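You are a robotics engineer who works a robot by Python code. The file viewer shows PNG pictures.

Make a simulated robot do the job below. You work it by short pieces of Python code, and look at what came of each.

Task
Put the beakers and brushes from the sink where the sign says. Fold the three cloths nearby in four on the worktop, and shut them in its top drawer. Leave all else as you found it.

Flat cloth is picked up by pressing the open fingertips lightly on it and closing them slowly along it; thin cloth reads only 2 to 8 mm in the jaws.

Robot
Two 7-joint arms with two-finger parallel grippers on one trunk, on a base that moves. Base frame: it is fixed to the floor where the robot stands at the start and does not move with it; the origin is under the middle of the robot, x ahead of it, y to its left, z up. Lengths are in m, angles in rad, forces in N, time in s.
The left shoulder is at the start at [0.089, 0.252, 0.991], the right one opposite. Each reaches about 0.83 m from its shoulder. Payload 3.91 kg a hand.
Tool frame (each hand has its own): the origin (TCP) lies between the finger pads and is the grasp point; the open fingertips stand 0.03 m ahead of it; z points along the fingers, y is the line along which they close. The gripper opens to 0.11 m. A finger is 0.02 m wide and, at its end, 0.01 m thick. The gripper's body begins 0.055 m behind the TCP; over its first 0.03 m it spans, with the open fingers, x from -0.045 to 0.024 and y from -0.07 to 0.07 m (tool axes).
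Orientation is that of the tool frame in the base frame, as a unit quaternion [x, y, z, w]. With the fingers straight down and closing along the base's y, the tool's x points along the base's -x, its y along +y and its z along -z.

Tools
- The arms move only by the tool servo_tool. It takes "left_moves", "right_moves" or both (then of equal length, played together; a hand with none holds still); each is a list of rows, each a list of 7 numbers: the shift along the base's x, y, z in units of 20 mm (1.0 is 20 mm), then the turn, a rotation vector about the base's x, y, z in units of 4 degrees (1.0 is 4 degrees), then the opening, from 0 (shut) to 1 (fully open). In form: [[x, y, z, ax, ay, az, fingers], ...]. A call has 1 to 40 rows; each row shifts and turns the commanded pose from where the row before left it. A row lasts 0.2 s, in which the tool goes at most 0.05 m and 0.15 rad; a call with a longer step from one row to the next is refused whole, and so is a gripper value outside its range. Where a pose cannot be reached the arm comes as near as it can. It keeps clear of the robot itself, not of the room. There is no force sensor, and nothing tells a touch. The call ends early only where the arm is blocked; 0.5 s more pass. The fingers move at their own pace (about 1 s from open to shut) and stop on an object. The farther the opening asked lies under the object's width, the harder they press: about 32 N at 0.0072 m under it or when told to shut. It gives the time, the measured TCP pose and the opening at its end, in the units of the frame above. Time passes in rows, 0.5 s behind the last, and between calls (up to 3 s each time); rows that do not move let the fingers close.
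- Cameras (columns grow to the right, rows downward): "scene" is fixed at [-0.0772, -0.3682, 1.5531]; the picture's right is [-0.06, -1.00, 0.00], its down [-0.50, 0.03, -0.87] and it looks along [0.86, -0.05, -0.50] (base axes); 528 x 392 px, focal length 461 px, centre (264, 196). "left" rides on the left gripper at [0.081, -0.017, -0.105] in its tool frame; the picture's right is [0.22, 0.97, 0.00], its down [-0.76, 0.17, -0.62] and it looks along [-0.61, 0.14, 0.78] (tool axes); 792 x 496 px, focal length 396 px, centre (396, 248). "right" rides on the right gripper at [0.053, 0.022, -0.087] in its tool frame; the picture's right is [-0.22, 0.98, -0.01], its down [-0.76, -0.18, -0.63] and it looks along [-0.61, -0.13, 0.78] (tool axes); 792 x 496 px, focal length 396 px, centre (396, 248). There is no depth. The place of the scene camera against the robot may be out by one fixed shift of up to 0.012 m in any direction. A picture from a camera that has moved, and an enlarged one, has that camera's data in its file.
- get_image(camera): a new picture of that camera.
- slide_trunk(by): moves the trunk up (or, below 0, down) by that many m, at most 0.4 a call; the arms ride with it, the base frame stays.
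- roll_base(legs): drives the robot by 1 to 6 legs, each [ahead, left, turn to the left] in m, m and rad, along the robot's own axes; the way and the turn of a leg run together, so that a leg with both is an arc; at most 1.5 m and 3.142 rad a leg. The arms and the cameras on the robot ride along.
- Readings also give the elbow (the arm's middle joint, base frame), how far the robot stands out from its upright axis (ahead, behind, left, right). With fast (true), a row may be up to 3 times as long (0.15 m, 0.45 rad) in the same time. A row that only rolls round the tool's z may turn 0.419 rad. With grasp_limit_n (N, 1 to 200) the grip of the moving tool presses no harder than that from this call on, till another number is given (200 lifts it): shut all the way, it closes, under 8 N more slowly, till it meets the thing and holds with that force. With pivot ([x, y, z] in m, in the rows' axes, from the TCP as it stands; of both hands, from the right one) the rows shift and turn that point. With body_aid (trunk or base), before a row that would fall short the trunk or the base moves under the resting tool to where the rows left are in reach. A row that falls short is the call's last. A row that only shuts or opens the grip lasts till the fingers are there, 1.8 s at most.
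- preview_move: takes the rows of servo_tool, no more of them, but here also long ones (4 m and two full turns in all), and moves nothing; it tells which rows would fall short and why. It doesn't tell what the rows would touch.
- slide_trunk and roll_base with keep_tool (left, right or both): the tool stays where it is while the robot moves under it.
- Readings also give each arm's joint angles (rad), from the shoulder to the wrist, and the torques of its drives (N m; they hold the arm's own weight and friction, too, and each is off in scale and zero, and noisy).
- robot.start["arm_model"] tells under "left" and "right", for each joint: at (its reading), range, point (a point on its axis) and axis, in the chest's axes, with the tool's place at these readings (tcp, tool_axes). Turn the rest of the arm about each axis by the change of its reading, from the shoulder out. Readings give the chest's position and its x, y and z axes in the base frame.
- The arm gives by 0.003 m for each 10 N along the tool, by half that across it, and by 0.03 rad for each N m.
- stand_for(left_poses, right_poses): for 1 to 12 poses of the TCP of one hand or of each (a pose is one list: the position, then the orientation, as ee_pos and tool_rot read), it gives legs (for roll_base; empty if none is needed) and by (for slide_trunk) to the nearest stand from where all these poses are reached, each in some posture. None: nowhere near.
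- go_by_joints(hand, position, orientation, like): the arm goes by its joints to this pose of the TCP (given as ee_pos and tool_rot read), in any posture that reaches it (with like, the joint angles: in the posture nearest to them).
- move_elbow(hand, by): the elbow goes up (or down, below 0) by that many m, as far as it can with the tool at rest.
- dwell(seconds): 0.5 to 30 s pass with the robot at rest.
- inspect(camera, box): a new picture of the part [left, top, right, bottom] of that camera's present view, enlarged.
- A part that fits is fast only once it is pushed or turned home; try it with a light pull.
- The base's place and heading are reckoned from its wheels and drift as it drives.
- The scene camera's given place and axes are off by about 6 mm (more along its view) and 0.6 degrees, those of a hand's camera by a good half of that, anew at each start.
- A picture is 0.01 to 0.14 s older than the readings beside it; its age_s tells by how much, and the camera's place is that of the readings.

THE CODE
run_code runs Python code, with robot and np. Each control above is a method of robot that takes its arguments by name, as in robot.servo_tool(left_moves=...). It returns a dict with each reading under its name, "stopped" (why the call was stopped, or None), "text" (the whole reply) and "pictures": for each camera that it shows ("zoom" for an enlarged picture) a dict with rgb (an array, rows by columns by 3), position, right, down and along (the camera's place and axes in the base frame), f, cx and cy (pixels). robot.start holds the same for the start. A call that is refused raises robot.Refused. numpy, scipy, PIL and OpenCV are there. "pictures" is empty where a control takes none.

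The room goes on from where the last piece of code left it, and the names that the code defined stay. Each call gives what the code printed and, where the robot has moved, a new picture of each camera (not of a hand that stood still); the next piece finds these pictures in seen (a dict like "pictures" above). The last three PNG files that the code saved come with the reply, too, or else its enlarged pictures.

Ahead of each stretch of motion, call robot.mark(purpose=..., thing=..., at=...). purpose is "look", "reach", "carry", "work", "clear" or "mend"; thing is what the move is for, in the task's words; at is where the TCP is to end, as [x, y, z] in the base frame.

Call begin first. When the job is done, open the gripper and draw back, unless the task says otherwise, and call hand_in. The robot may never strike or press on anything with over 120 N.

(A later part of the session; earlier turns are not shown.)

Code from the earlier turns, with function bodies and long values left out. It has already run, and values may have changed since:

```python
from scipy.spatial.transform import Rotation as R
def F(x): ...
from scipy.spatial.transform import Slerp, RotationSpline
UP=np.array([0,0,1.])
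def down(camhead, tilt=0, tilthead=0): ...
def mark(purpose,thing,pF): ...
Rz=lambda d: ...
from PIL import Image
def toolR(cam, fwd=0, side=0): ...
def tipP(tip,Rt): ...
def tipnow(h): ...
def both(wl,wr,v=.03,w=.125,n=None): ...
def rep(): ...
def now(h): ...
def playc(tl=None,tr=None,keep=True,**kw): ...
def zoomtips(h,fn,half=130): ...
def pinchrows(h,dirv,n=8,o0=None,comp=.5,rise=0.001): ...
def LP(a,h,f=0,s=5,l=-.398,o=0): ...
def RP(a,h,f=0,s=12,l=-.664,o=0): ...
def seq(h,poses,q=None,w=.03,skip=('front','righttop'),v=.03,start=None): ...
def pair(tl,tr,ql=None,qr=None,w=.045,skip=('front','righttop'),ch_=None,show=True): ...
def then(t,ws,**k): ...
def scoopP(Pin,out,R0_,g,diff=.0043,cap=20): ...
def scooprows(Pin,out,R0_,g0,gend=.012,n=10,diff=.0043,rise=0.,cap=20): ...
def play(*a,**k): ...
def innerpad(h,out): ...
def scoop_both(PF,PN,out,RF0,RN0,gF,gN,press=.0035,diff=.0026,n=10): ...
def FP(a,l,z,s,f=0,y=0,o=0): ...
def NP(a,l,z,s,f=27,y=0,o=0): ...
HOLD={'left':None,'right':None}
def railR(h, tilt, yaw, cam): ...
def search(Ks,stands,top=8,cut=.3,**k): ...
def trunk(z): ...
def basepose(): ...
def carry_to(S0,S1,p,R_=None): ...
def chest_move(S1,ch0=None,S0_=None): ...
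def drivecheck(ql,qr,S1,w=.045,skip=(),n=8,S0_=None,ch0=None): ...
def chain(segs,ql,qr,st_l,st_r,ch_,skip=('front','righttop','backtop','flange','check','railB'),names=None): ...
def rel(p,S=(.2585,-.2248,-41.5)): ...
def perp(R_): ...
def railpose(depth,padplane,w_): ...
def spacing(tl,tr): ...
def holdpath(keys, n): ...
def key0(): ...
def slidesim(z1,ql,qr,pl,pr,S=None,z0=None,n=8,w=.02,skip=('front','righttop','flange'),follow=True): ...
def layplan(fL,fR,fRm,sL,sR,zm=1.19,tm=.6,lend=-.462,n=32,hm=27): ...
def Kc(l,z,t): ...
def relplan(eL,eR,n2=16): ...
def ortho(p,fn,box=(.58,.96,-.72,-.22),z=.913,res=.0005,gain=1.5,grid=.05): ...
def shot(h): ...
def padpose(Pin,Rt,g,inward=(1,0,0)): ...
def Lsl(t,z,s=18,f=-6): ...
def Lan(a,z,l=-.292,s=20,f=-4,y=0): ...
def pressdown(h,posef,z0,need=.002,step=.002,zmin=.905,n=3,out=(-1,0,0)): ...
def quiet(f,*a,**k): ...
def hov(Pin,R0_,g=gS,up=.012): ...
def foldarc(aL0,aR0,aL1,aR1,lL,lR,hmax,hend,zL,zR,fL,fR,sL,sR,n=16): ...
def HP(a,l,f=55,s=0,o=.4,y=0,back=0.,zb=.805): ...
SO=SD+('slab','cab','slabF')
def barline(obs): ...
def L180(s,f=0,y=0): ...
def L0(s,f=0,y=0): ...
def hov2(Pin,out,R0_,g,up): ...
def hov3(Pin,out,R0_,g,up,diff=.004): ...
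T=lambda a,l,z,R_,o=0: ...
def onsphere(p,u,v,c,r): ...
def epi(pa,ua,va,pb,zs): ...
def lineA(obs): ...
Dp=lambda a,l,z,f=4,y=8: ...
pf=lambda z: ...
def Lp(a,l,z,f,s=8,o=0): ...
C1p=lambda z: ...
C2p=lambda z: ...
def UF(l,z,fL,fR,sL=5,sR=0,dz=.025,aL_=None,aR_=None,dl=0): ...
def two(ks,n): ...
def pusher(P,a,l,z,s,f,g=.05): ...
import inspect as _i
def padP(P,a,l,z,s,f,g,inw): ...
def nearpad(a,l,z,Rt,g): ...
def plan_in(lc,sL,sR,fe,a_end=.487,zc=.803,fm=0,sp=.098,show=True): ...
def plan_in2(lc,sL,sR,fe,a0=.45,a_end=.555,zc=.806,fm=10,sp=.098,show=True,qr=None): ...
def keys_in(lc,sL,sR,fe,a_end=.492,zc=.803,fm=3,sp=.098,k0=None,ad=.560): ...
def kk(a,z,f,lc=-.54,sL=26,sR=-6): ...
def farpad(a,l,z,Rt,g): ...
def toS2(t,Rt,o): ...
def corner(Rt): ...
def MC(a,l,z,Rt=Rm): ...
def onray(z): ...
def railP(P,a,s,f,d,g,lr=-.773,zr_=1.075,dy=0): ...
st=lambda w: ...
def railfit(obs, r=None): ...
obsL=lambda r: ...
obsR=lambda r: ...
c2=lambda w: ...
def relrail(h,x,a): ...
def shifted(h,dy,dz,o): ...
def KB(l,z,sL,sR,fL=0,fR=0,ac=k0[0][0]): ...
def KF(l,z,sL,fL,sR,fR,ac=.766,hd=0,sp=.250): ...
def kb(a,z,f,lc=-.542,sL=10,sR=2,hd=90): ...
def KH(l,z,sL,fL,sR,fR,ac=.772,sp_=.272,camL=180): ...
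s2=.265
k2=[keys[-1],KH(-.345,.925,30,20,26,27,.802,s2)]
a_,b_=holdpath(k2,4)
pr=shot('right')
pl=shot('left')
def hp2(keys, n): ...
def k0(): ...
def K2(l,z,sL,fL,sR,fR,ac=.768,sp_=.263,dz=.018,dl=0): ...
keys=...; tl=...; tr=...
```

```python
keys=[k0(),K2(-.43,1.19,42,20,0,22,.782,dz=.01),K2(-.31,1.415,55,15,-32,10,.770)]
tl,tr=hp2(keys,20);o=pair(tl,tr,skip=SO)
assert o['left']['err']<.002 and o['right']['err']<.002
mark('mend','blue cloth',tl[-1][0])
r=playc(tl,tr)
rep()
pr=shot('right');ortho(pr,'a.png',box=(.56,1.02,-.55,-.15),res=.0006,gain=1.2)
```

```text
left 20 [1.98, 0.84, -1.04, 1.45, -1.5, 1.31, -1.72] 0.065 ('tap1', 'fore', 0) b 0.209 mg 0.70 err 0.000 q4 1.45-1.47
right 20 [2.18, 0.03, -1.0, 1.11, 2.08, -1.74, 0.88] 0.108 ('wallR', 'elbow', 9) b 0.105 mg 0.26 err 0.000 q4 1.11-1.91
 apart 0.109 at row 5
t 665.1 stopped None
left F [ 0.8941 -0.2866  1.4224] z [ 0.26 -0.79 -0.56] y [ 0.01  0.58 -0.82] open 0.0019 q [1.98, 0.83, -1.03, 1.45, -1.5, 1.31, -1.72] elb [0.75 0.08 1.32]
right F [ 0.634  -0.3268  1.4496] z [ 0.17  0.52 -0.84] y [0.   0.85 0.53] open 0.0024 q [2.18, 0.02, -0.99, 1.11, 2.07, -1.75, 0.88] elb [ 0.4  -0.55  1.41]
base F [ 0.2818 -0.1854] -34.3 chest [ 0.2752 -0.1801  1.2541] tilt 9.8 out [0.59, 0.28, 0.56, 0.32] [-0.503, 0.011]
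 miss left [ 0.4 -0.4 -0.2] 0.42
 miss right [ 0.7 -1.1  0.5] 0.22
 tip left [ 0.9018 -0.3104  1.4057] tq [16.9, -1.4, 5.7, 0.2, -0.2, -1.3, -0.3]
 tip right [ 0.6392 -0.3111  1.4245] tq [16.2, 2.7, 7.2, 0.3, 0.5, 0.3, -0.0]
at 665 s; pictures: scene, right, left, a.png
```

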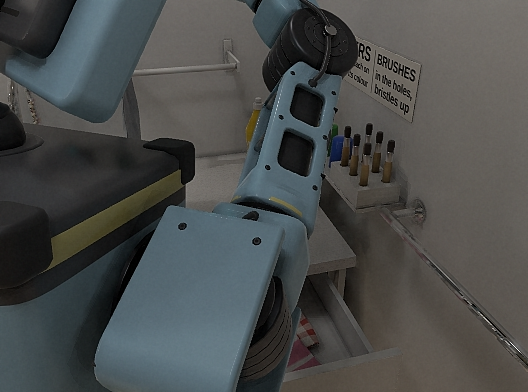

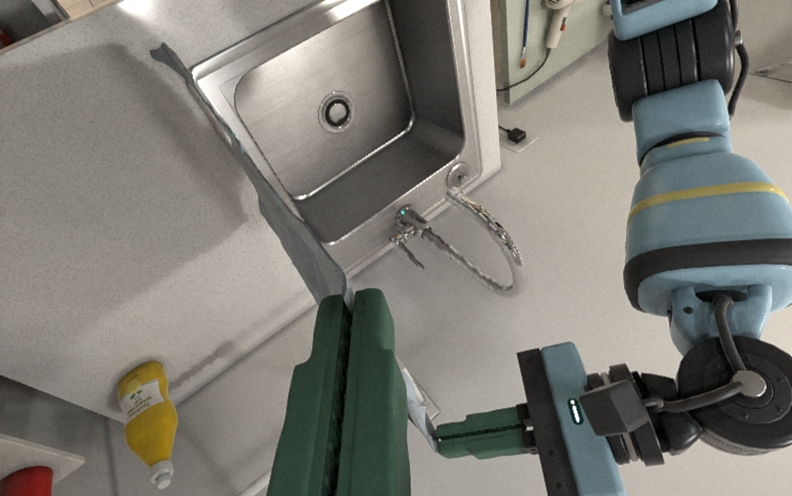

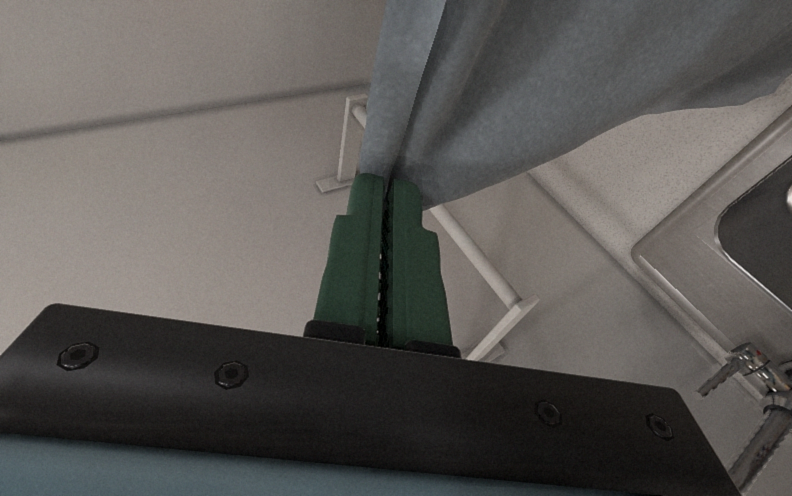

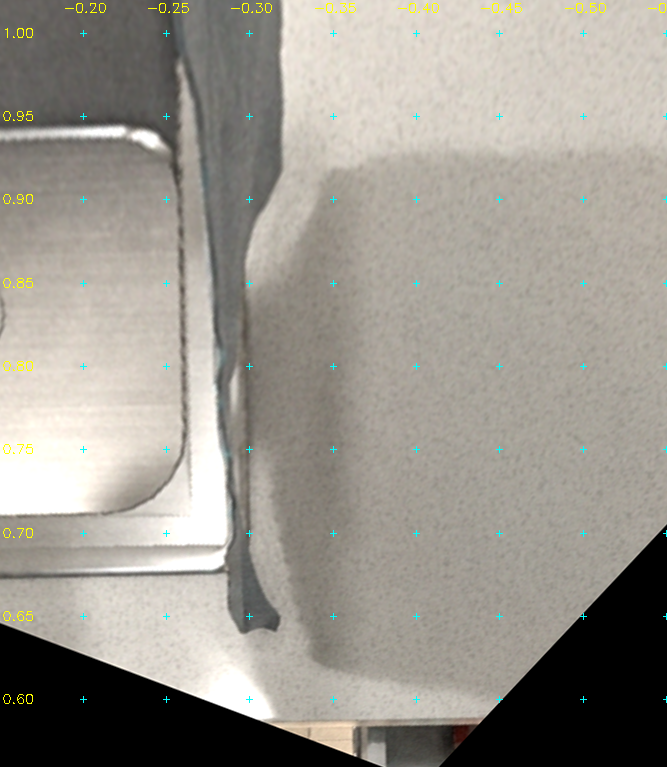

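```python
z=robot.inspect(camera='right',box=[120,20,252,130])['pictures']['zoom']
Image.fromarray(np.clip(z['rgb'].astype(float)*1.4,0,255).astype(np.uint8)).save('a.png')
print(F(np.array(pr['position'])))
```

```text
[ 0.5179 -0.3218  1.5169]
at 668 s; pictures: a.png
```

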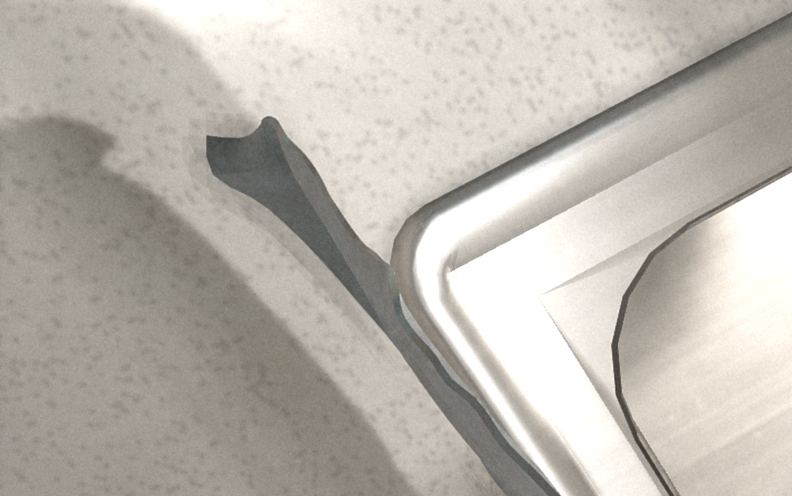

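```python
def K3(l,zL,zR,sL,fL,sR,fR,ac=.772,S=.2645,dl=0):
    dz=zR-zL;return K2(l,(zL+zR)/2,sL,fL,sR,fR,ac,np.sqrt(S*S-dz*dz-dl*dl),dz,dl)
keys=[k0(),K3(-.330,1.362,1.415,53,16,-28,13),K3(-.380,1.327,1.385,50,18,-20,17),K3(-.435,1.295,1.332,46,21,-11,20),K3(-.50,1.243,1.265,42,24,-1,22),K3(-.585,1.152,1.168,36,28,15,22)]
tl,tr=hp2(keys,22)
keys2=[keys[-1],K3(-.478,1.058,1.068,35,23,21,24,.774,dl=.008),K3(-.375,.960,.966,32,20,26,27,.776,dl=.014)]
a_,b_=hp2(keys2,14);tl+=a_;tr+=b_
print(spacing(tl,tr));o=pair(tl,tr,skip=SO)
assert o['left']['err']<.002 and o['right']['err']<.002 and min(o['left']['d'],o['right']['d'])>.03
mark('work','blue cloth',tl[-1][0])
r=playc(tl,tr)
rep()
pr=shot('right');pl=shot('left')
ortho(pr,'a.png',box=(.58,1.02,-.65,-.22),res=.0005,gain=1.4)
ortho(pl,'b.png',box=(.58,1.02,-.65,-.22),res=.0005,gain=1.6)
```

```text
(np.float64(0.2634), np.float64(0.2645))
left 36 [1.48, 0.69, -1.52, 1.51, -2.12, 0.88, -1.47] 0.076 ('tap1', 'fore', 35) b 0.136 mg 0.45 err 0.000 q4 0.79-1.53
right 36 [1.61, 0.02, -1.79, 1.88, 0.79, -1.69, 1.2] 0.062 ('wallR', 'elbow', 21) b 0.105 mg 0.26 err 0.000 q4 1.12-1.98
 apart 0.096 at row 21
t 675.6 stopped None
left F [ 0.8962 -0.3678  0.9838] z [ 0.34 -0.5  -0.8 ] y [ 0.    0.85 -0.53] open 0.0019 q [1.49, 0.7, -1.52, 1.52, -2.12, 0.88, -1.46] elb [0.76 0.02 1.18]
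right F [ 0.6318 -0.3583  0.9906] z [ 0.46 -0.39 -0.8 ] y [ 0.    0.9  -0.44] open 0.0024 q [1.62, 0.02, -1.79, 1.89, 0.79, -1.68, 1.21] elb [ 0.44 -0.57  1.2 ]
base F [ 0.2818 -0.1854] -34.3 chest [ 0.2759 -0.1804  1.2534] tilt 10.0 out [0.64, 0.28, 0.51, 0.31] [-0.503, 0.011]
 miss left [-1.6 -0.7 -0.1] 0.34
 miss right [ 1.4 -2.   0.6] 0.37
 tip left [ 0.9063 -0.3828  0.9598] tq [21.0, 2.5, 7.8, -1.0, -0.8, -0.6, -0.3]
 tip right [ 0.6455 -0.37    0.9666] tq [12.9, -1.2, 7.6, 3.1, 0.3, -0.4, -0.0]
at 676 s; pictures: scene, right, left, a.png, b.png
```

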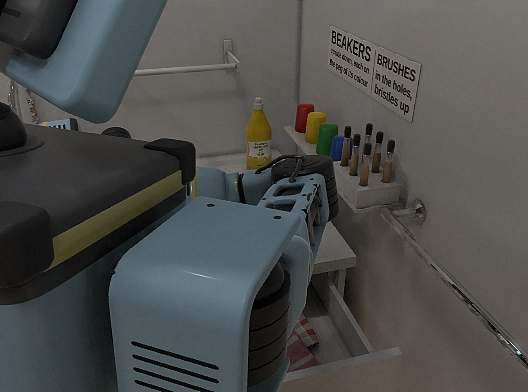

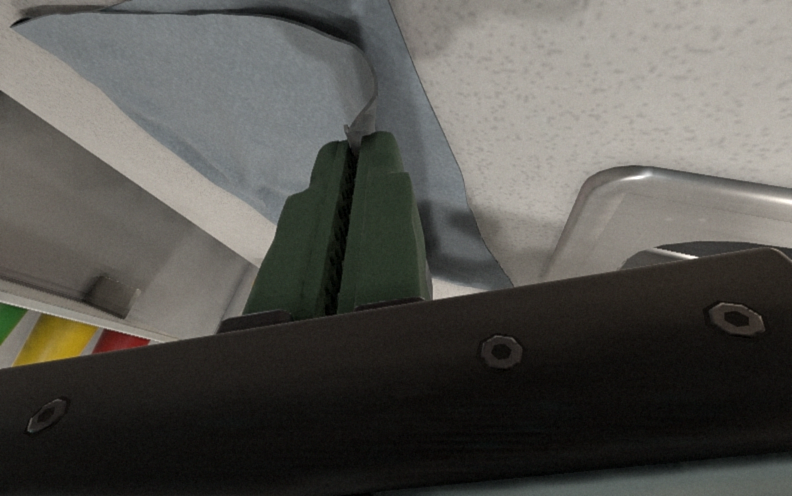

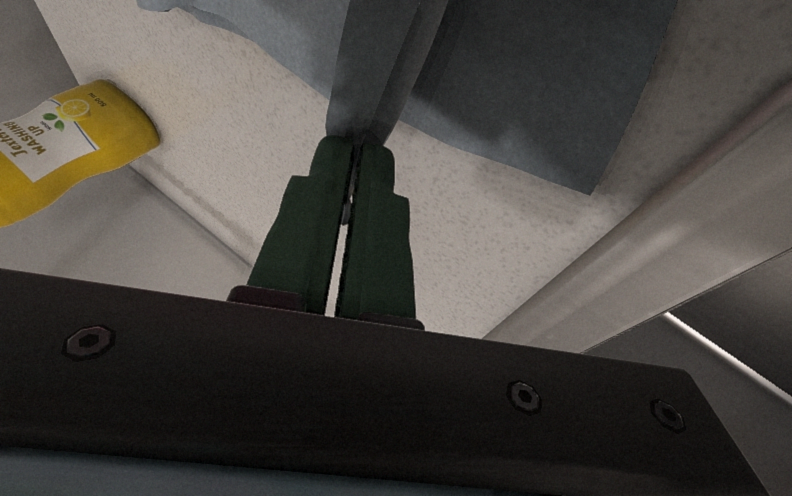

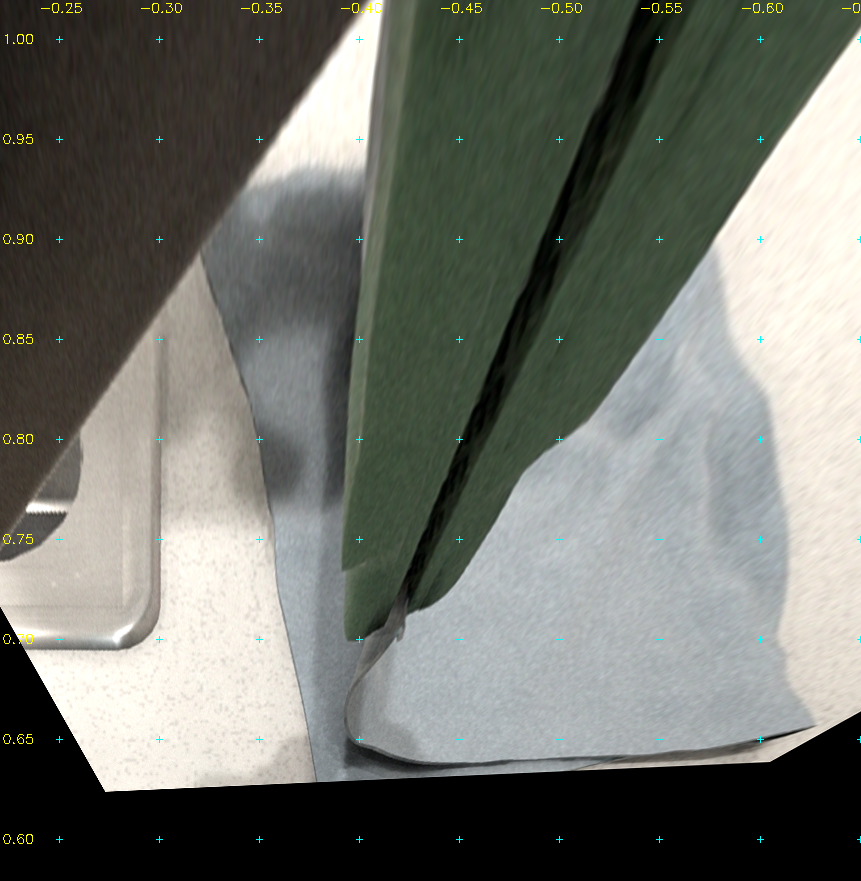

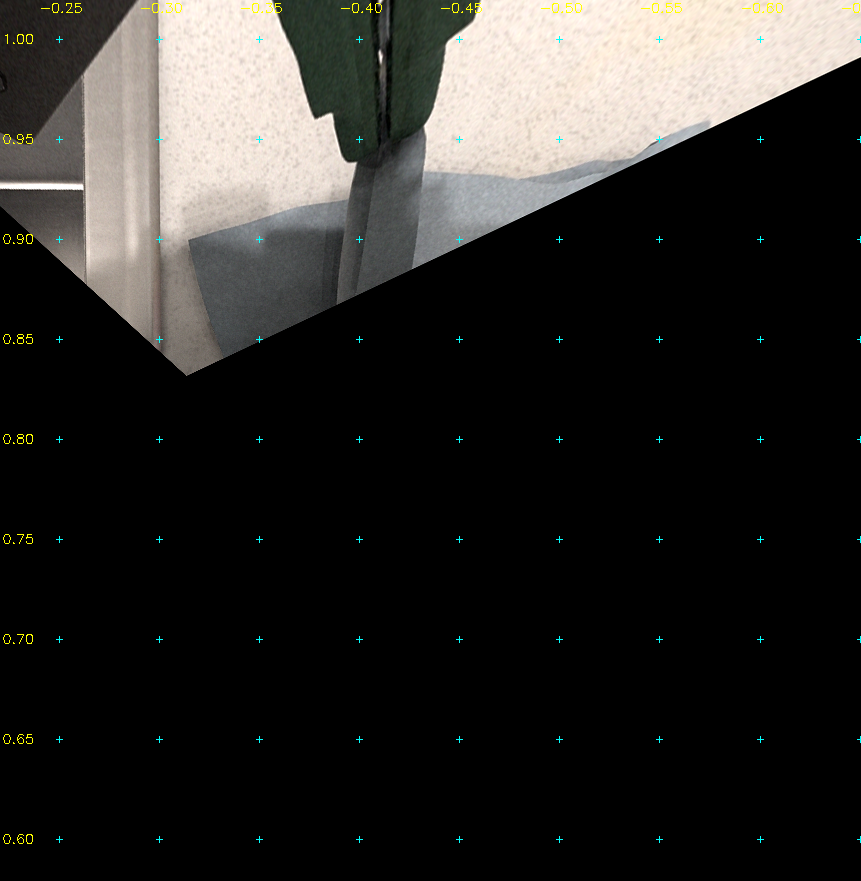

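```python
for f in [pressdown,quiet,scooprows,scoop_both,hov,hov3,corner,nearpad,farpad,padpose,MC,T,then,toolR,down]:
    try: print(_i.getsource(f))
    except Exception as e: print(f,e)
def KK(L,Rr,sL,fL,sR,fR,hd):
    return (np.array(L,float),Rz(hd)@NP(0,0,0,sL,fL)[1],np.array(Rr,float),Rz(hd)@NP(0,0,0,sR,fR)[1])
keys=[k0(),KK((.902,-.385,1.015),(.643,-.430,1.03),32,20,22,27,7),KK((.888,-.352,.985),(.629,-.402,.995),30,18,20,27,11),KK((.882,-.338,.932),(.622,-.386,.938),26,16,18,27,12)]
tl,tr=hp2(keys,12);print(spacing(tl,tr));o=pair(tl,tr,skip=SO)
```

```text
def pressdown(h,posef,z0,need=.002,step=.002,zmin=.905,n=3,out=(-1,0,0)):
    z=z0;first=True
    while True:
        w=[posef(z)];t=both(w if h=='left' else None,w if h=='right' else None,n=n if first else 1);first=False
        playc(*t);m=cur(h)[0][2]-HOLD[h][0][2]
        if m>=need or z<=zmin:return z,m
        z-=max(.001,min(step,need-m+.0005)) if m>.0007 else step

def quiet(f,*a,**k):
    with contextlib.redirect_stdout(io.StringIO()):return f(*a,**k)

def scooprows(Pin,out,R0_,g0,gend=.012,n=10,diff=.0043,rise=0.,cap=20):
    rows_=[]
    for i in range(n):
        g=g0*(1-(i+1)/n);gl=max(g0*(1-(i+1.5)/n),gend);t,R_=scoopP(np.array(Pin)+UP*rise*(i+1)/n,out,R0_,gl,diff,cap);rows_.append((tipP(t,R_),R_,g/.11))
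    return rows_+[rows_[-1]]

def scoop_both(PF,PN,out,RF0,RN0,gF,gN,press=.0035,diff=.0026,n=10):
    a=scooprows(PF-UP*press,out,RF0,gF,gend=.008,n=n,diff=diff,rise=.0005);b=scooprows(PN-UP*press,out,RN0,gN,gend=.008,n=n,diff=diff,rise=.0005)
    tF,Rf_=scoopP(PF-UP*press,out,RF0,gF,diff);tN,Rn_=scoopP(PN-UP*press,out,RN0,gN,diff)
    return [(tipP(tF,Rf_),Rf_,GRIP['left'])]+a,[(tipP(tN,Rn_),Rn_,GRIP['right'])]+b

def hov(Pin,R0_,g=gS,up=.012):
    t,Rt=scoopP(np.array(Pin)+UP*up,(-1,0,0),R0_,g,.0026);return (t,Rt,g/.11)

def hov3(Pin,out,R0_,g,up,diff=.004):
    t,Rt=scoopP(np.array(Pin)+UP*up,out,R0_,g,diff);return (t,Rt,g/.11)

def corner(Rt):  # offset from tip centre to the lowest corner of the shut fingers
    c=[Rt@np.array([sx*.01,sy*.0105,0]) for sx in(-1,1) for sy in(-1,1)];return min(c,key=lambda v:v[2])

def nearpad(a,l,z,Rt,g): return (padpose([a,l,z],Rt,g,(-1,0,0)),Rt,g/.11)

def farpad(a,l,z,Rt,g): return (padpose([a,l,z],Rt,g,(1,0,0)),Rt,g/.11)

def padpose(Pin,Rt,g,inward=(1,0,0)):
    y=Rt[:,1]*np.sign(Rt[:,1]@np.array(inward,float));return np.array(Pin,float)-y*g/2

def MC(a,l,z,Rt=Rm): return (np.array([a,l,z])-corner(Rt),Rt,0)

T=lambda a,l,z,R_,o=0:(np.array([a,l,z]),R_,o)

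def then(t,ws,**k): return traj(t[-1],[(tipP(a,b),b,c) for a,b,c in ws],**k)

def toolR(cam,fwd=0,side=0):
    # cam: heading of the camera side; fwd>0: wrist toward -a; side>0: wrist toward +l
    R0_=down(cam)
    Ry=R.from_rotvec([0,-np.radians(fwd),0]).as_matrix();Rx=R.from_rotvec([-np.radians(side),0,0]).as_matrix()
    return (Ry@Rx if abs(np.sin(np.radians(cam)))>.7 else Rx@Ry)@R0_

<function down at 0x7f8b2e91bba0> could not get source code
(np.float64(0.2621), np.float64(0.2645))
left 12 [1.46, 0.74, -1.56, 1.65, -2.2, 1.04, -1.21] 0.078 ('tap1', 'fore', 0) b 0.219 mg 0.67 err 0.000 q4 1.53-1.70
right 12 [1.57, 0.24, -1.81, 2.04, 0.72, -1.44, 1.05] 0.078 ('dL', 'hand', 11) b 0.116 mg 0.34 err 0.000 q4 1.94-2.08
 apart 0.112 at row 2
at 676 s; pictures: none, as the robot has not moved
```

```python
mark('work','blue cloth',tl[-1][0])
r=playc(tl,tr)
rep()
pr=shot('right');pl=shot('left')
ortho(pr,'a.png',box=(.56,1.0,-.65,-.22),res=.0005,gain=1.4)
ortho(pl,'b.png',box=(.56,1.0,-.65,-.22),res=.0005,gain=1.6)
```

```text
t 678.6 stopped None
left F [ 0.8688 -0.3287  0.9584] z [ 0.35 -0.36 -0.87] y [-0.18  0.88 -0.44] open 0.0019 q [1.47, 0.74, -1.57, 1.65, -2.18, 1.03, -1.21] elb [0.76 0.04 1.18]
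right F [ 0.6082 -0.3821  0.9646] z [ 0.51 -0.18 -0.84] y [-0.19  0.93 -0.31] open 0.0024 q [1.55, 0.25, -1.8, 2.04, 0.7, -1.44, 1.04] elb [ 0.39 -0.63  1.18]
base F [ 0.2818 -0.1855] -34.3 chest [ 0.2755 -0.1805  1.2537] tilt 9.9 out [0.59, 0.28, 0.52, 0.38] [-0.503, 0.011]
 miss left [-2.5 -1.4  0.5] 0.77
 miss right [ 1.2 -1.3  1.2] 0.64
 tip left [ 0.8792 -0.3395  0.9324] tq [18.6, 3.5, 8.0, -0.8, -1.0, -0.2, -0.3]
 tip right [ 0.6235 -0.3873  0.9393] tq [12.5, -0.9, 6.8, 3.5, 0.3, -0.4, -0.1]
at 679 s; pictures: scene, right, left, a.png, b.png
```

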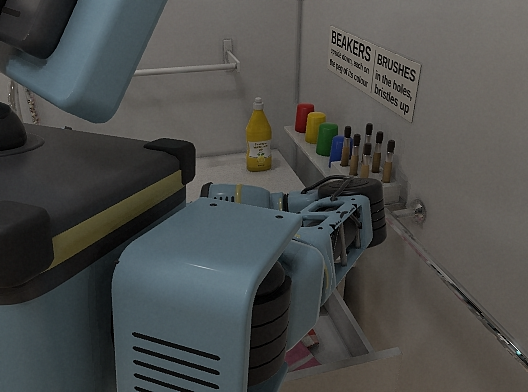

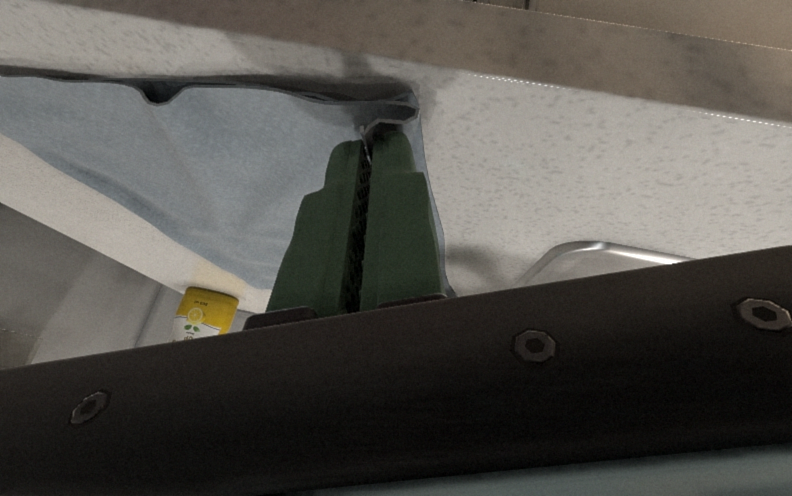

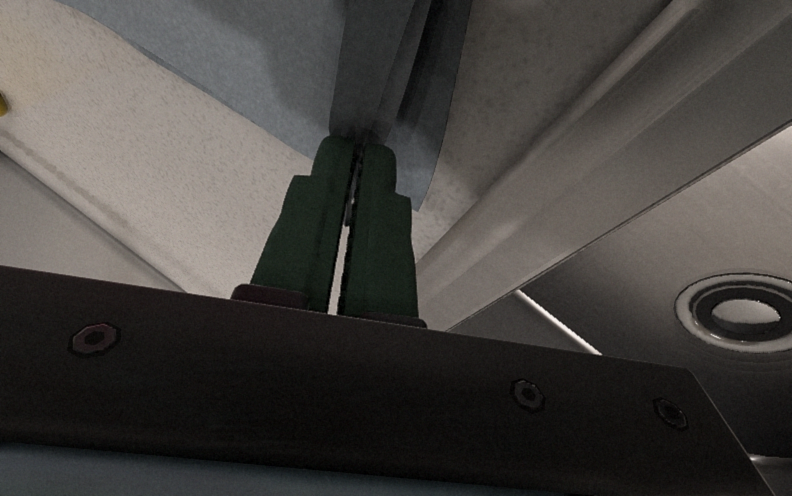

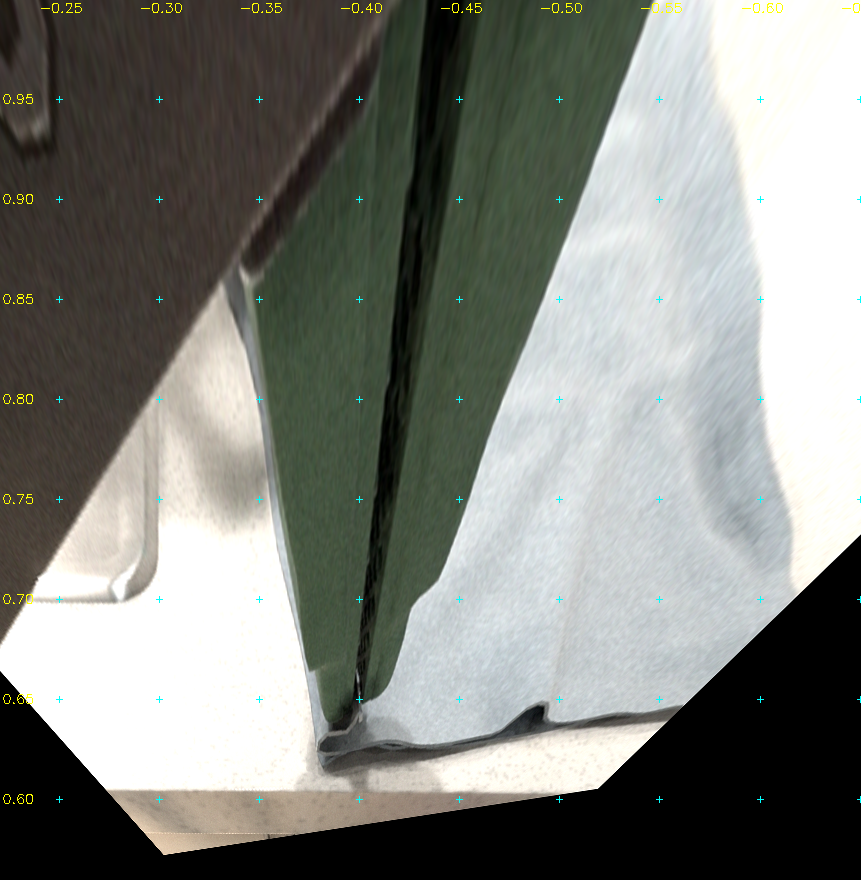

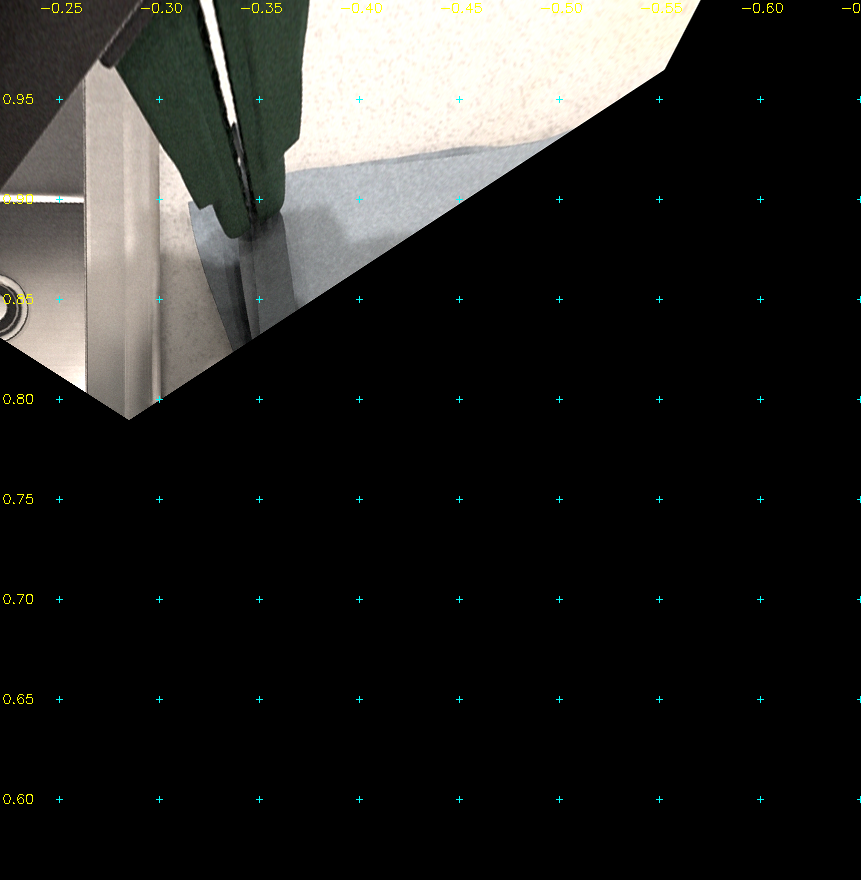

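```python
z=robot.inspect(camera='right',box=[290,60,470,190])['pictures']['zoom']
Image.fromarray(np.clip(z['rgb'].astype(float)*1.8,0,255).astype(np.uint8)).save('a.png')
z=robot.inspect(camera='left',box=[250,0,550,240])['pictures']['zoom']
Image.fromarray(np.clip(z['rgb'].astype(float)*2.2,0,255).astype(np.uint8)).save('b.png')
```

```text
at 679 s; pictures: a.png, b.png
```

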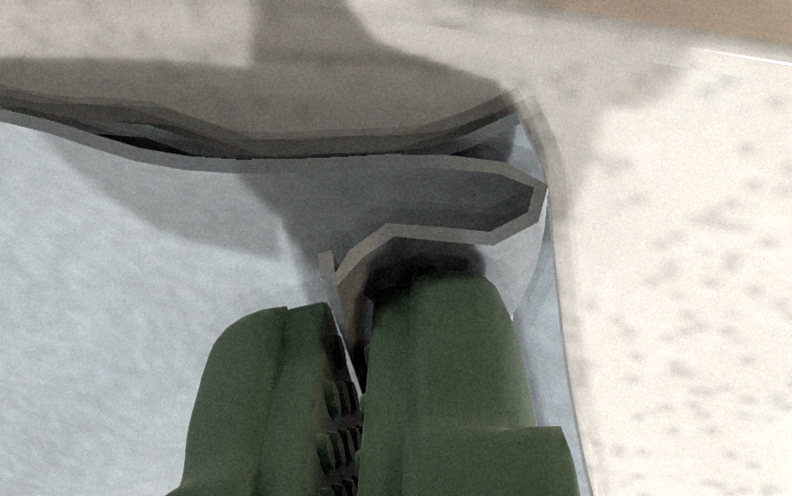

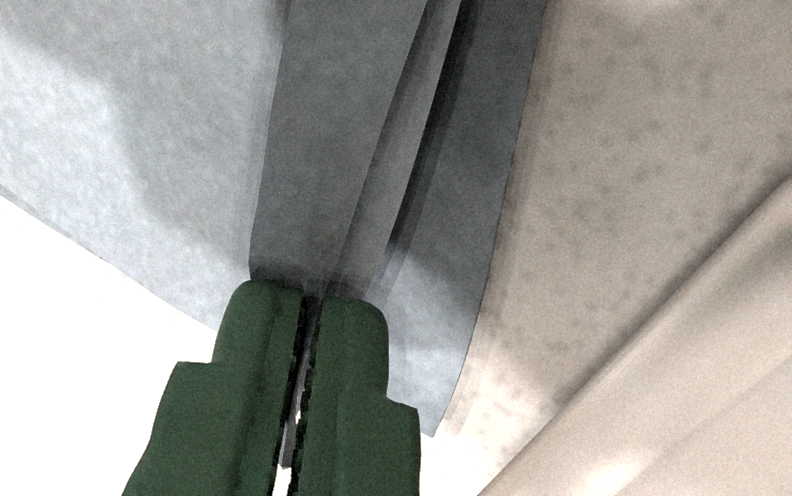

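```python
nn=np.array([-.227,.974,0]);L0=np.array([.882,-.338,0]);R0=np.array([.622,-.386,0])
def KT(t,zL,zR,sL,fL,sR,fR,hd,da=0,dtR=0): return KK(L0+nn*t+UP*zL+[da,0,0],R0+nn*(t+dtR)+UP*zR+[da,0,0],sL,fL,sR,fR,hd)
for tb,sL,fL,sR,fR,hd in[(-.265,36,34,22,22,8),(-.265,40,38,28,22,8),(-.255,36,34,28,24,6)]:
    keys=[k0(),KT(-.06,1.05,1.062,32,22,20,26,10),KT(-.17,1.135,1.15,35,29,22,24,9,-.004),KT(tb,1.118,1.132,sL,fL,sR,fR,hd,-.008)]
    tl,tr=hp2(keys,16);print(keys[-1][0].round(3),keys[-1][2].round(3),spacing(tl,tr));o=pair(tl,tr,skip=SO)
```

```text
Traceback (most recent call last):
  File "code397", line 5, in <module>
    keys=[k0(),KT(-.06,1.05,1.062,32,22,20,26,10),KT(-.17,1.135,1.15,35,29,22,24,9,-.004),KT(tb,1.118,1.132,sL,fL,sR,fR,hd,-.008)]
               ~~^^^^^^^^^^^^^^^^^^^^^^^^^^^^^^^^
  File "code397", line 3, in KT
    def KT(t,zL,zR,sL,fL,sR,fR,hd,da=0,dtR=0): return KK(L0+nn*t+UP*zL+[da,0,0],R0+nn*(t+dtR)+UP*zR+[da,0,0],sL,fL,sR,fR,hd)
                                                      ~~^^^^^^^^^^^^^^^^^^^^^^^^^^^^^^^^^^^^^^^^^^^^^^^^^^^^^^^^^^^^^^^^^^^^
  File "code394", line 6, in KK
    return (np.array(L,float),Rz(hd)@NP(0,0,0,sL,fL)[1],np.array(Rr,float),Rz(hd)@NP(0,0,0,sR,fR)[1])
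                                     ~~^^^^^^^^^^^^^
  File "code175", line 4, in NP
    def NP(a,l,z,s,f=27,y=0,o=0):return (np.array([a,l,z]),Rx(s)@down(180+y,f,y),o)
                                                                 ~~~~^^^^^^^^^^^
TypeError: 'int' object is not callable
at 679 s; pictures: none, as the robot has not moved
```

```python
for k in ['down','Rx','Ry','Rz','NP','FP','toolR','mark','pad','UP','R0','L0','nn','mid','T','B','F']:
    print(k,repr(globals().get(k))[:100])
```

```text
down <function down at 0x7f8b2e91bba0>
Rx <function <lambda> at 0x7f8b2e980040>
Ry <function <lambda> at 0x7f8b2e982c00>
Rz <function <lambda> at 0x7f8b2e6f7740>
NP <function NP at 0x7f8b2e9c00e0>
FP <function FP at 0x7f8b2e9c0180>
toolR <function toolR at 0x7f8b2e982d40>
mark <function mark at 0x7f8b2e9249a0>
pad <function pad at 0x7f8b2e9245e0>
UP array([0., 0., 1.])
R0 array([ 0.622, -0.386,  0.   ])
L0 array([ 0.882, -0.338,  0.   ])
nn array([-0.227,  0.974,  0.   ])
mid <function mid at 0x7f8b2e9472e0>
T <function <lambda> at 0x7f8b2e5dfe20>
B <function B at 0x7f8b34315da0>
F <function F at 0x7f8b34315ee0>
at 679 s; pictures: none, as the robot has not moved
```

```python
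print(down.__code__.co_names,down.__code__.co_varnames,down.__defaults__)
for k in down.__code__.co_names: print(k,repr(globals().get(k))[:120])
try: print(down(180,20,0))
except Exception as e:
    import traceback;traceback.print_exc()
try: print(NP(0,0,0,32,22))
except Exception as e:
    import traceback;traceback.print_exc()
```

```text
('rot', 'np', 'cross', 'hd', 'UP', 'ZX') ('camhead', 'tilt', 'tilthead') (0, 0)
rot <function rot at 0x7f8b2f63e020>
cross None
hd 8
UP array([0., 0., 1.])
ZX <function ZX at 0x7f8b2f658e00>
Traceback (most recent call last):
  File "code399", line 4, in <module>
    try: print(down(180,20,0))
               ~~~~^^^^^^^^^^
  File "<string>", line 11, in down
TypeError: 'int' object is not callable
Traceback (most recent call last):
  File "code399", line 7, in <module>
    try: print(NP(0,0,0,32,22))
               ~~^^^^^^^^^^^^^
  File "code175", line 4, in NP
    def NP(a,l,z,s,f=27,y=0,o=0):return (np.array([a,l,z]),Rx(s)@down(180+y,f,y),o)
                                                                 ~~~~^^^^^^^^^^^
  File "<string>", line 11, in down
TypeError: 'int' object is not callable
at 679 s; pictures: none, as the robot has not moved
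```

```python
hd=lambda d:np.array([np.cos(np.radians(d)),np.sin(np.radians(d)),0.])
print(np.abs(Rz(12)@NP(0,0,0,26,16)[1]-HOLD['left'][1]).max(),np.abs(Rz(12)@NP(0,0,0,18,27)[1]-HOLD['right'][1]).max())
assert np.allclose(Rz(12)@NP(0,0,0,26,16)[1],HOLD['left'][1],atol=1e-6)
def swing(tb,sL,fL,sR,fR,h_):
    return [k0(),KT(-.06,1.05,1.062,32,22,20,26,10),KT(-.17,1.135,1.15,35,29,22,24,9,-.004),KT(tb,1.118,1.132,sL,fL,sR,fR,h_,-.008)]
for par in[(-.265,36,34,22,22,8),(-.265,40,38,28,22,8),(-.255,36,34,28,24,6)]:
    keys=swing(*par);tl,tr=hp2(keys,16);print(keys[-1][0].round(3),keys[-1][2].round(3),spacing(tl,tr));o=pair(tl,tr,skip=SO)
```

```text
1.6653345369377348e-16 4.440892098500626e-16
[ 0.934 -0.596  1.118] [ 0.674 -0.644  1.132] (np.float64(0.2645), np.float64(0.2648))
left 16 [1.75, -0.16, -1.48, 0.44, -2.2, 0.96, -1.45] 0.086 ('tap1', 'fore', 2) b 0.123 mg 0.24 err 0.000 q4 0.44-1.67
right 16 [1.87, 0.6, -1.53, 1.67, 1.21, -1.42, 0.29] 0.058 ('wallR', 'elbow', 15) b 0.119 mg 0.43 err 0.000 q4 1.67-2.08
 apart 0.090 at row 15
[ 0.934 -0.596  1.118] [ 0.674 -0.644  1.132] (np.float64(0.2645), np.float64(0.2648))
left 16 [1.73, -0.09, -1.52, 0.61, -2.34, 0.96, -1.22] 0.086 ('tap1', 'fore', 2) b 0.130 mg 0.31 err 0.000 q4 0.61-1.67
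right 16 [1.88, 0.58, -1.57, 1.72, 1.11, -1.44, 0.33] 0.060 ('wallR', 'elbow', 15) b 0.119 mg 0.43 err 0.000 q4 1.72-2.08
 apart 0.089 at row 15
[ 0.932 -0.586  1.118] [ 0.672 -0.634  1.132] (np.float64(0.2645), np.float64(0.2648))
left 16 [1.74, -0.05, -1.49, 0.64, -2.22, 0.99, -1.39] 0.086 ('tap1', 'fore', 2) b 0.131 mg 0.36 err 0.000 q4 0.64-1.67
right 16 [1.88, 0.58, -1.57, 1.77, 1.09, -1.45, 0.4] 0.060 ('wallR', 'elbow', 15) b 0.119 mg 0.43 err 0.000 q4 1.77-2.08
 apart 0.091 at row 15
at 679 s; pictures: none, as the robot has not moved
```

```python
keys=[k0(),KT(-.075,1.045,1.057,32,22,20,26,10),KT(-.17,1.128,1.143,35,29,22,24,9,-.002),KT(-.25,1.137,1.152,36,34,24,23,8,-.004,dtR=.003)]
tl,tr=hp2(keys,14)
keys2=[keys[-1],KT(-.125,1.045,1.057,32,25,21,25,10,-.002),KT(-.014,.934,.940,26,16,18,27,12,dtR=.002)]
a_,b_=hp2(keys2,14);tl+=a_;tr+=b_
print(spacing(tl,tr));o=pair(tl,tr,skip=SO)
assert o['left']['err']<.002 and o['right']['err']<.002 and min(o['left']['d'],o['right']['d'])>.03
mark('mend','blue cloth',tl[-1][0])
r=playc(tl,tr)
rep()
pr=shot('right');pl=shot('left')
ortho(pr,'a.png',box=(.56,1.0,-.65,-.22),res=.0005,gain=1.2)
z=robot.inspect(camera='right',box=[290,60,470,190])['pictures']['zoom']
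Image.fromarray(np.clip(z['rgb'].astype(float)*1.6,0,255).astype(np.uint8)).save('c.png')
ortho(pl,'b.png',box=(.76,1.0,-.6,-.26),res=.0004,gain=1.6)
```

```text
(np.float64(0.2645), np.float64(0.265))
left 28 [1.48, 0.7, -1.57, 1.6, -2.18, 1.04, -1.21] 0.086 ('tap1', 'fore', 2) b 0.129 mg 0.35 err 0.000 q4 0.63-1.65
right 28 [1.54, 0.28, -1.78, 2.04, 0.71, -1.44, 1.0] 0.062 ('wallR', 'elbow', 13) b 0.121 mg 0.44 err 0.000 q4 1.72-2.07
 apart 0.093 at row 13
t 684.7 stopped None
left F [ 0.8725 -0.3426  0.9605] z [ 0.35 -0.36 -0.87] y [-0.18  0.88 -0.44] open 0.0019 q [1.48, 0.7, -1.56, 1.6, -2.17, 1.04, -1.23] elb [0.76 0.03 1.18]
right F [ 0.6113 -0.3936  0.9663] z [ 0.51 -0.17 -0.84] y [-0.2   0.93 -0.31] open 0.0024 q [1.55, 0.28, -1.78, 2.04, 0.71, -1.42, 1.0] elb [ 0.38 -0.63  1.18]
base F [ 0.2818 -0.1855] -34.3 chest [ 0.2752 -0.1801  1.254 ] tilt 9.8 out [0.6, 0.28, 0.51, 0.38] [-0.503, 0.011]
 miss left [-2.  -1.6  0.6] 0.61
 miss right [ 1.6 -1.1  0.9] 0.47
 tip left [ 0.8829 -0.3534  0.9345] tq [19.9, 3.8, 7.4, -0.8, -1.1, 0.0, -0.3]
 tip right [ 0.6266 -0.3987  0.941 ] tq [12.7, -0.7, 6.5, 3.4, 0.5, -0.5, -0.0]
at 685 s; pictures: scene, right, left, a.png, c.png, b.png
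```

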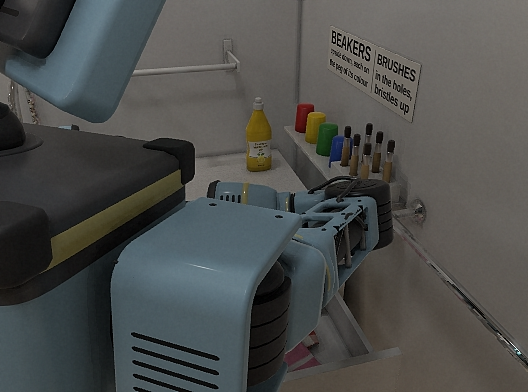

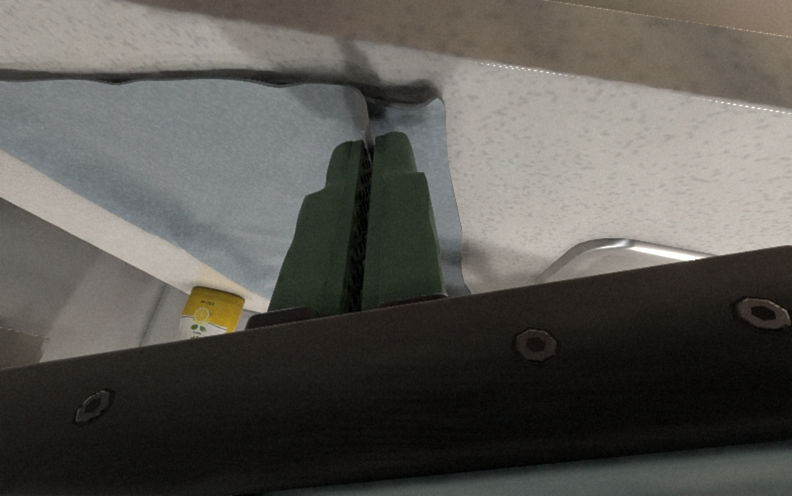

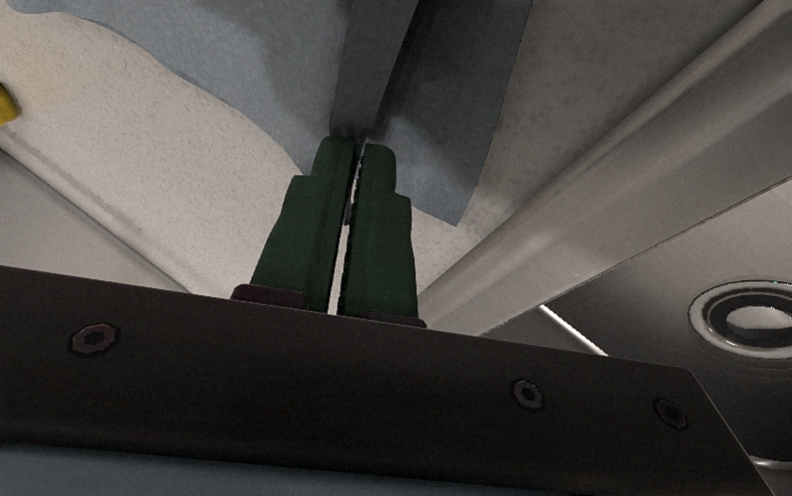

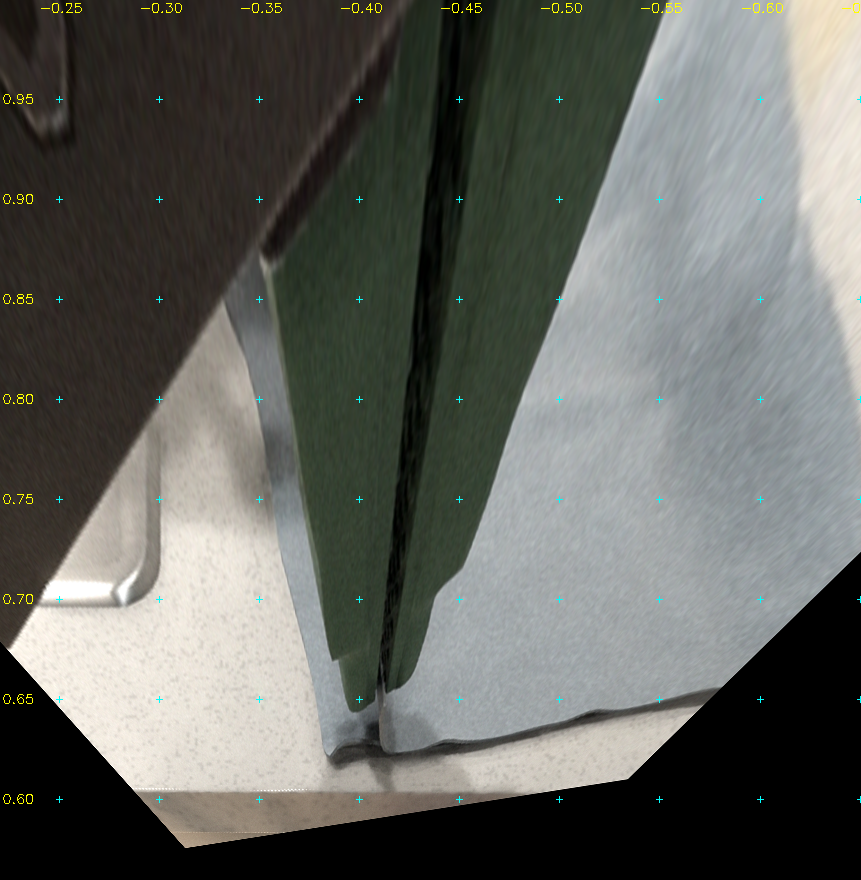

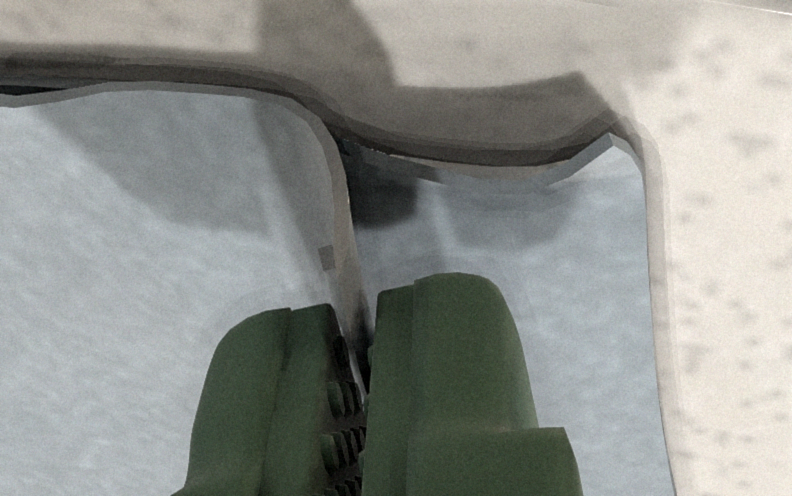

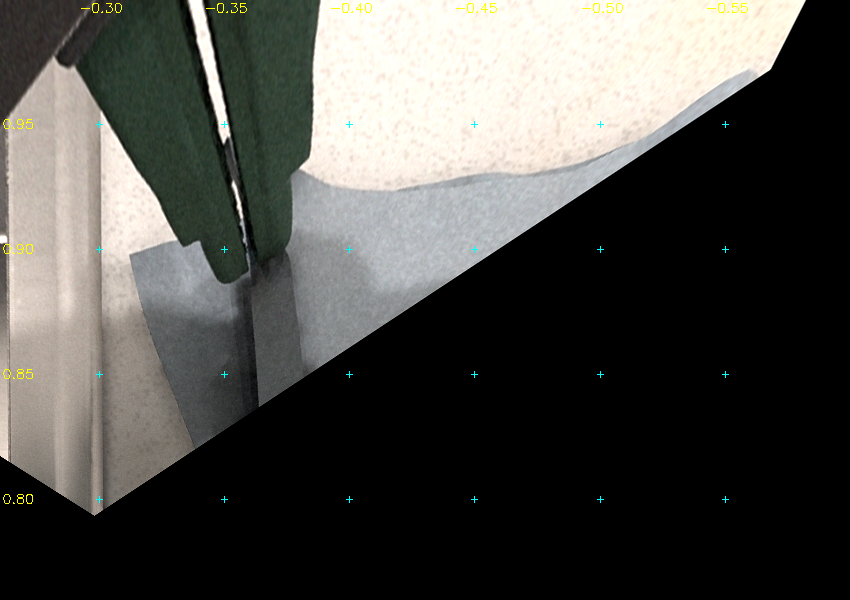

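```python
def RO(s,f,h_=12): return Rz(h_)@NP(0,0,0,s,f)[1]
def PP(P,Rt,g,sgn): return (padpose(P,Rt,g,nn*sgn),Rt,g/.11)   # the pad on the sgn*nn side is at P
Lp=L0+nn*-.004;Rp=R0+nn*-.002
wl=[(Lp+UP*.926,RO(22,16),0)];wr=[(Rp+UP*.932,RO(15,27),0)]
tl,tr=both(wl,wr,n=2)
g_=.028
tl+=then(tl,[PP(Lp+UP*.926,RO(12,16),g_,1)],n=3);tr+=then(tr,[PP(Rp+UP*.933,RO(9,27),g_,1)],n=3)
tl+=then(tl,[PP(Lp-nn*g_+UP*.9180,RO(0,16),g_,-1)],n=2);tr+=then(tr,[PP(Rp-nn*g_+UP*.9260,RO(0,27),g_,-1)],n=2)
tl+=then(tl,[PP(Lp+nn*.020+UP*.9180,RO(-2,16),g_,-1)],n=4);tr+=then(tr,[PP(Rp+nn*.012+UP*.9260,RO(-2,27),g_,-1)],n=4)
tl+=then(tl,[PP(Lp+nn*.024+[-.02,0,.975],RO(6,12,22),g_,-1)],n=3);tr+=then(tr,[PP(Rp+nn*.014+[.004,0,.98],RO(-2,20,22),g_,-1)],n=3)
o=pair(tl,tr,skip=SO)
for t in (tl,tr): print([np.round(x[0]+x[1][:,2]*.03,3).tolist() for x in t])
```

```text
left 14 [1.61, 0.64, -1.57, 1.59, -1.91, 1.47, -1.18] 0.086 ('tap1', 'fore', 1) b 0.182 mg 0.53 err 0.000 q4 1.19-1.59
right 14 [1.61, 0.33, -1.63, 1.96, 1.22, -1.23, 0.7] 0.062 ('railR', 'elbow', 6) b 0.126 mg 0.48 err 0.000 q4 1.96-2.03
 apart 0.095 at row 13
[[0.884, -0.347, 0.93], [0.883, -0.342, 0.926], [0.884, -0.346, 0.927], [0.885, -0.352, 0.928], [0.886, -0.355, 0.929], [0.886, -0.355, 0.923], [0.886, -0.355, 0.918], [0.884, -0.346, 0.918], [0.88, -0.328, 0.918], [0.877, -0.315, 0.918], [0.875, -0.309, 0.918], [0.868, -0.308, 0.937], [0.857, -0.306, 0.962], [0.852, -0.306, 0.974]]
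[[0.624, -0.393, 0.936], [0.622, -0.388, 0.932], [0.623, -0.392, 0.933], [0.625, -0.399, 0.934], [0.625, -0.401, 0.935], [0.626, -0.402, 0.931], [0.626, -0.402, 0.926], [0.624, -0.393, 0.926], [0.621, -0.379, 0.926], [0.618, -0.368, 0.926], [0.617, -0.363, 0.926], [0.617, -0.362, 0.944], [0.618, -0.362, 0.969], [0.618, -0.361, 0.98]]
at 685 s; pictures: none, as the robot has not moved
```

```python
mark('clear','blue cloth',tl[-1][0])
r=playc(tl,tr)
rep()
pr=shot('right');pl=shot('left')
ortho(pr,'a.png',box=(.56,1.0,-.68,-.22),res=.0005,gain=1.2)
ortho(pl,'b.png',box=(.70,1.0,-.6,-.24),res=.0004,gain=1.6)
```

```text
t 687.9 stopped None
left F [ 0.8447 -0.305   1.0038] z [ 0.23 -0.02 -0.97] y [-0.37  0.92 -0.11] open 0.0285 q [1.61, 0.64, -1.57, 1.6, -1.92, 1.48, -1.18] elb [0.76 0.   1.21]
right F [ 0.6085 -0.3669  1.0098] z [ 0.3   0.16 -0.94] y [-0.37  0.93  0.04] open 0.0277 q [1.6, 0.33, -1.62, 1.96, 1.22, -1.24, 0.7] elb [ 0.37 -0.65  1.2 ]
base F [ 0.2818 -0.1855] -34.3 chest [ 0.2752 -0.18    1.254 ] tilt 9.8 out [0.58, 0.28, 0.49, 0.39] [-0.503, 0.011]
 miss left [-0.6  0.1  1.1] 0.36
 miss right [-0.4 -0.8  1.1] 0.34
 tip left [ 0.8518 -0.3056  0.9746] tq [19.6, 0.5, 7.6, 1.7, -0.1, -0.1, -0.2]
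 tip right [ 0.6176 -0.3621  0.9816] tq [15.4, -0.9, 8.9, 1.8, -0.4, 0.3, 0.0]
at 688 s; pictures: scene, right, left, a.png, b.png
```

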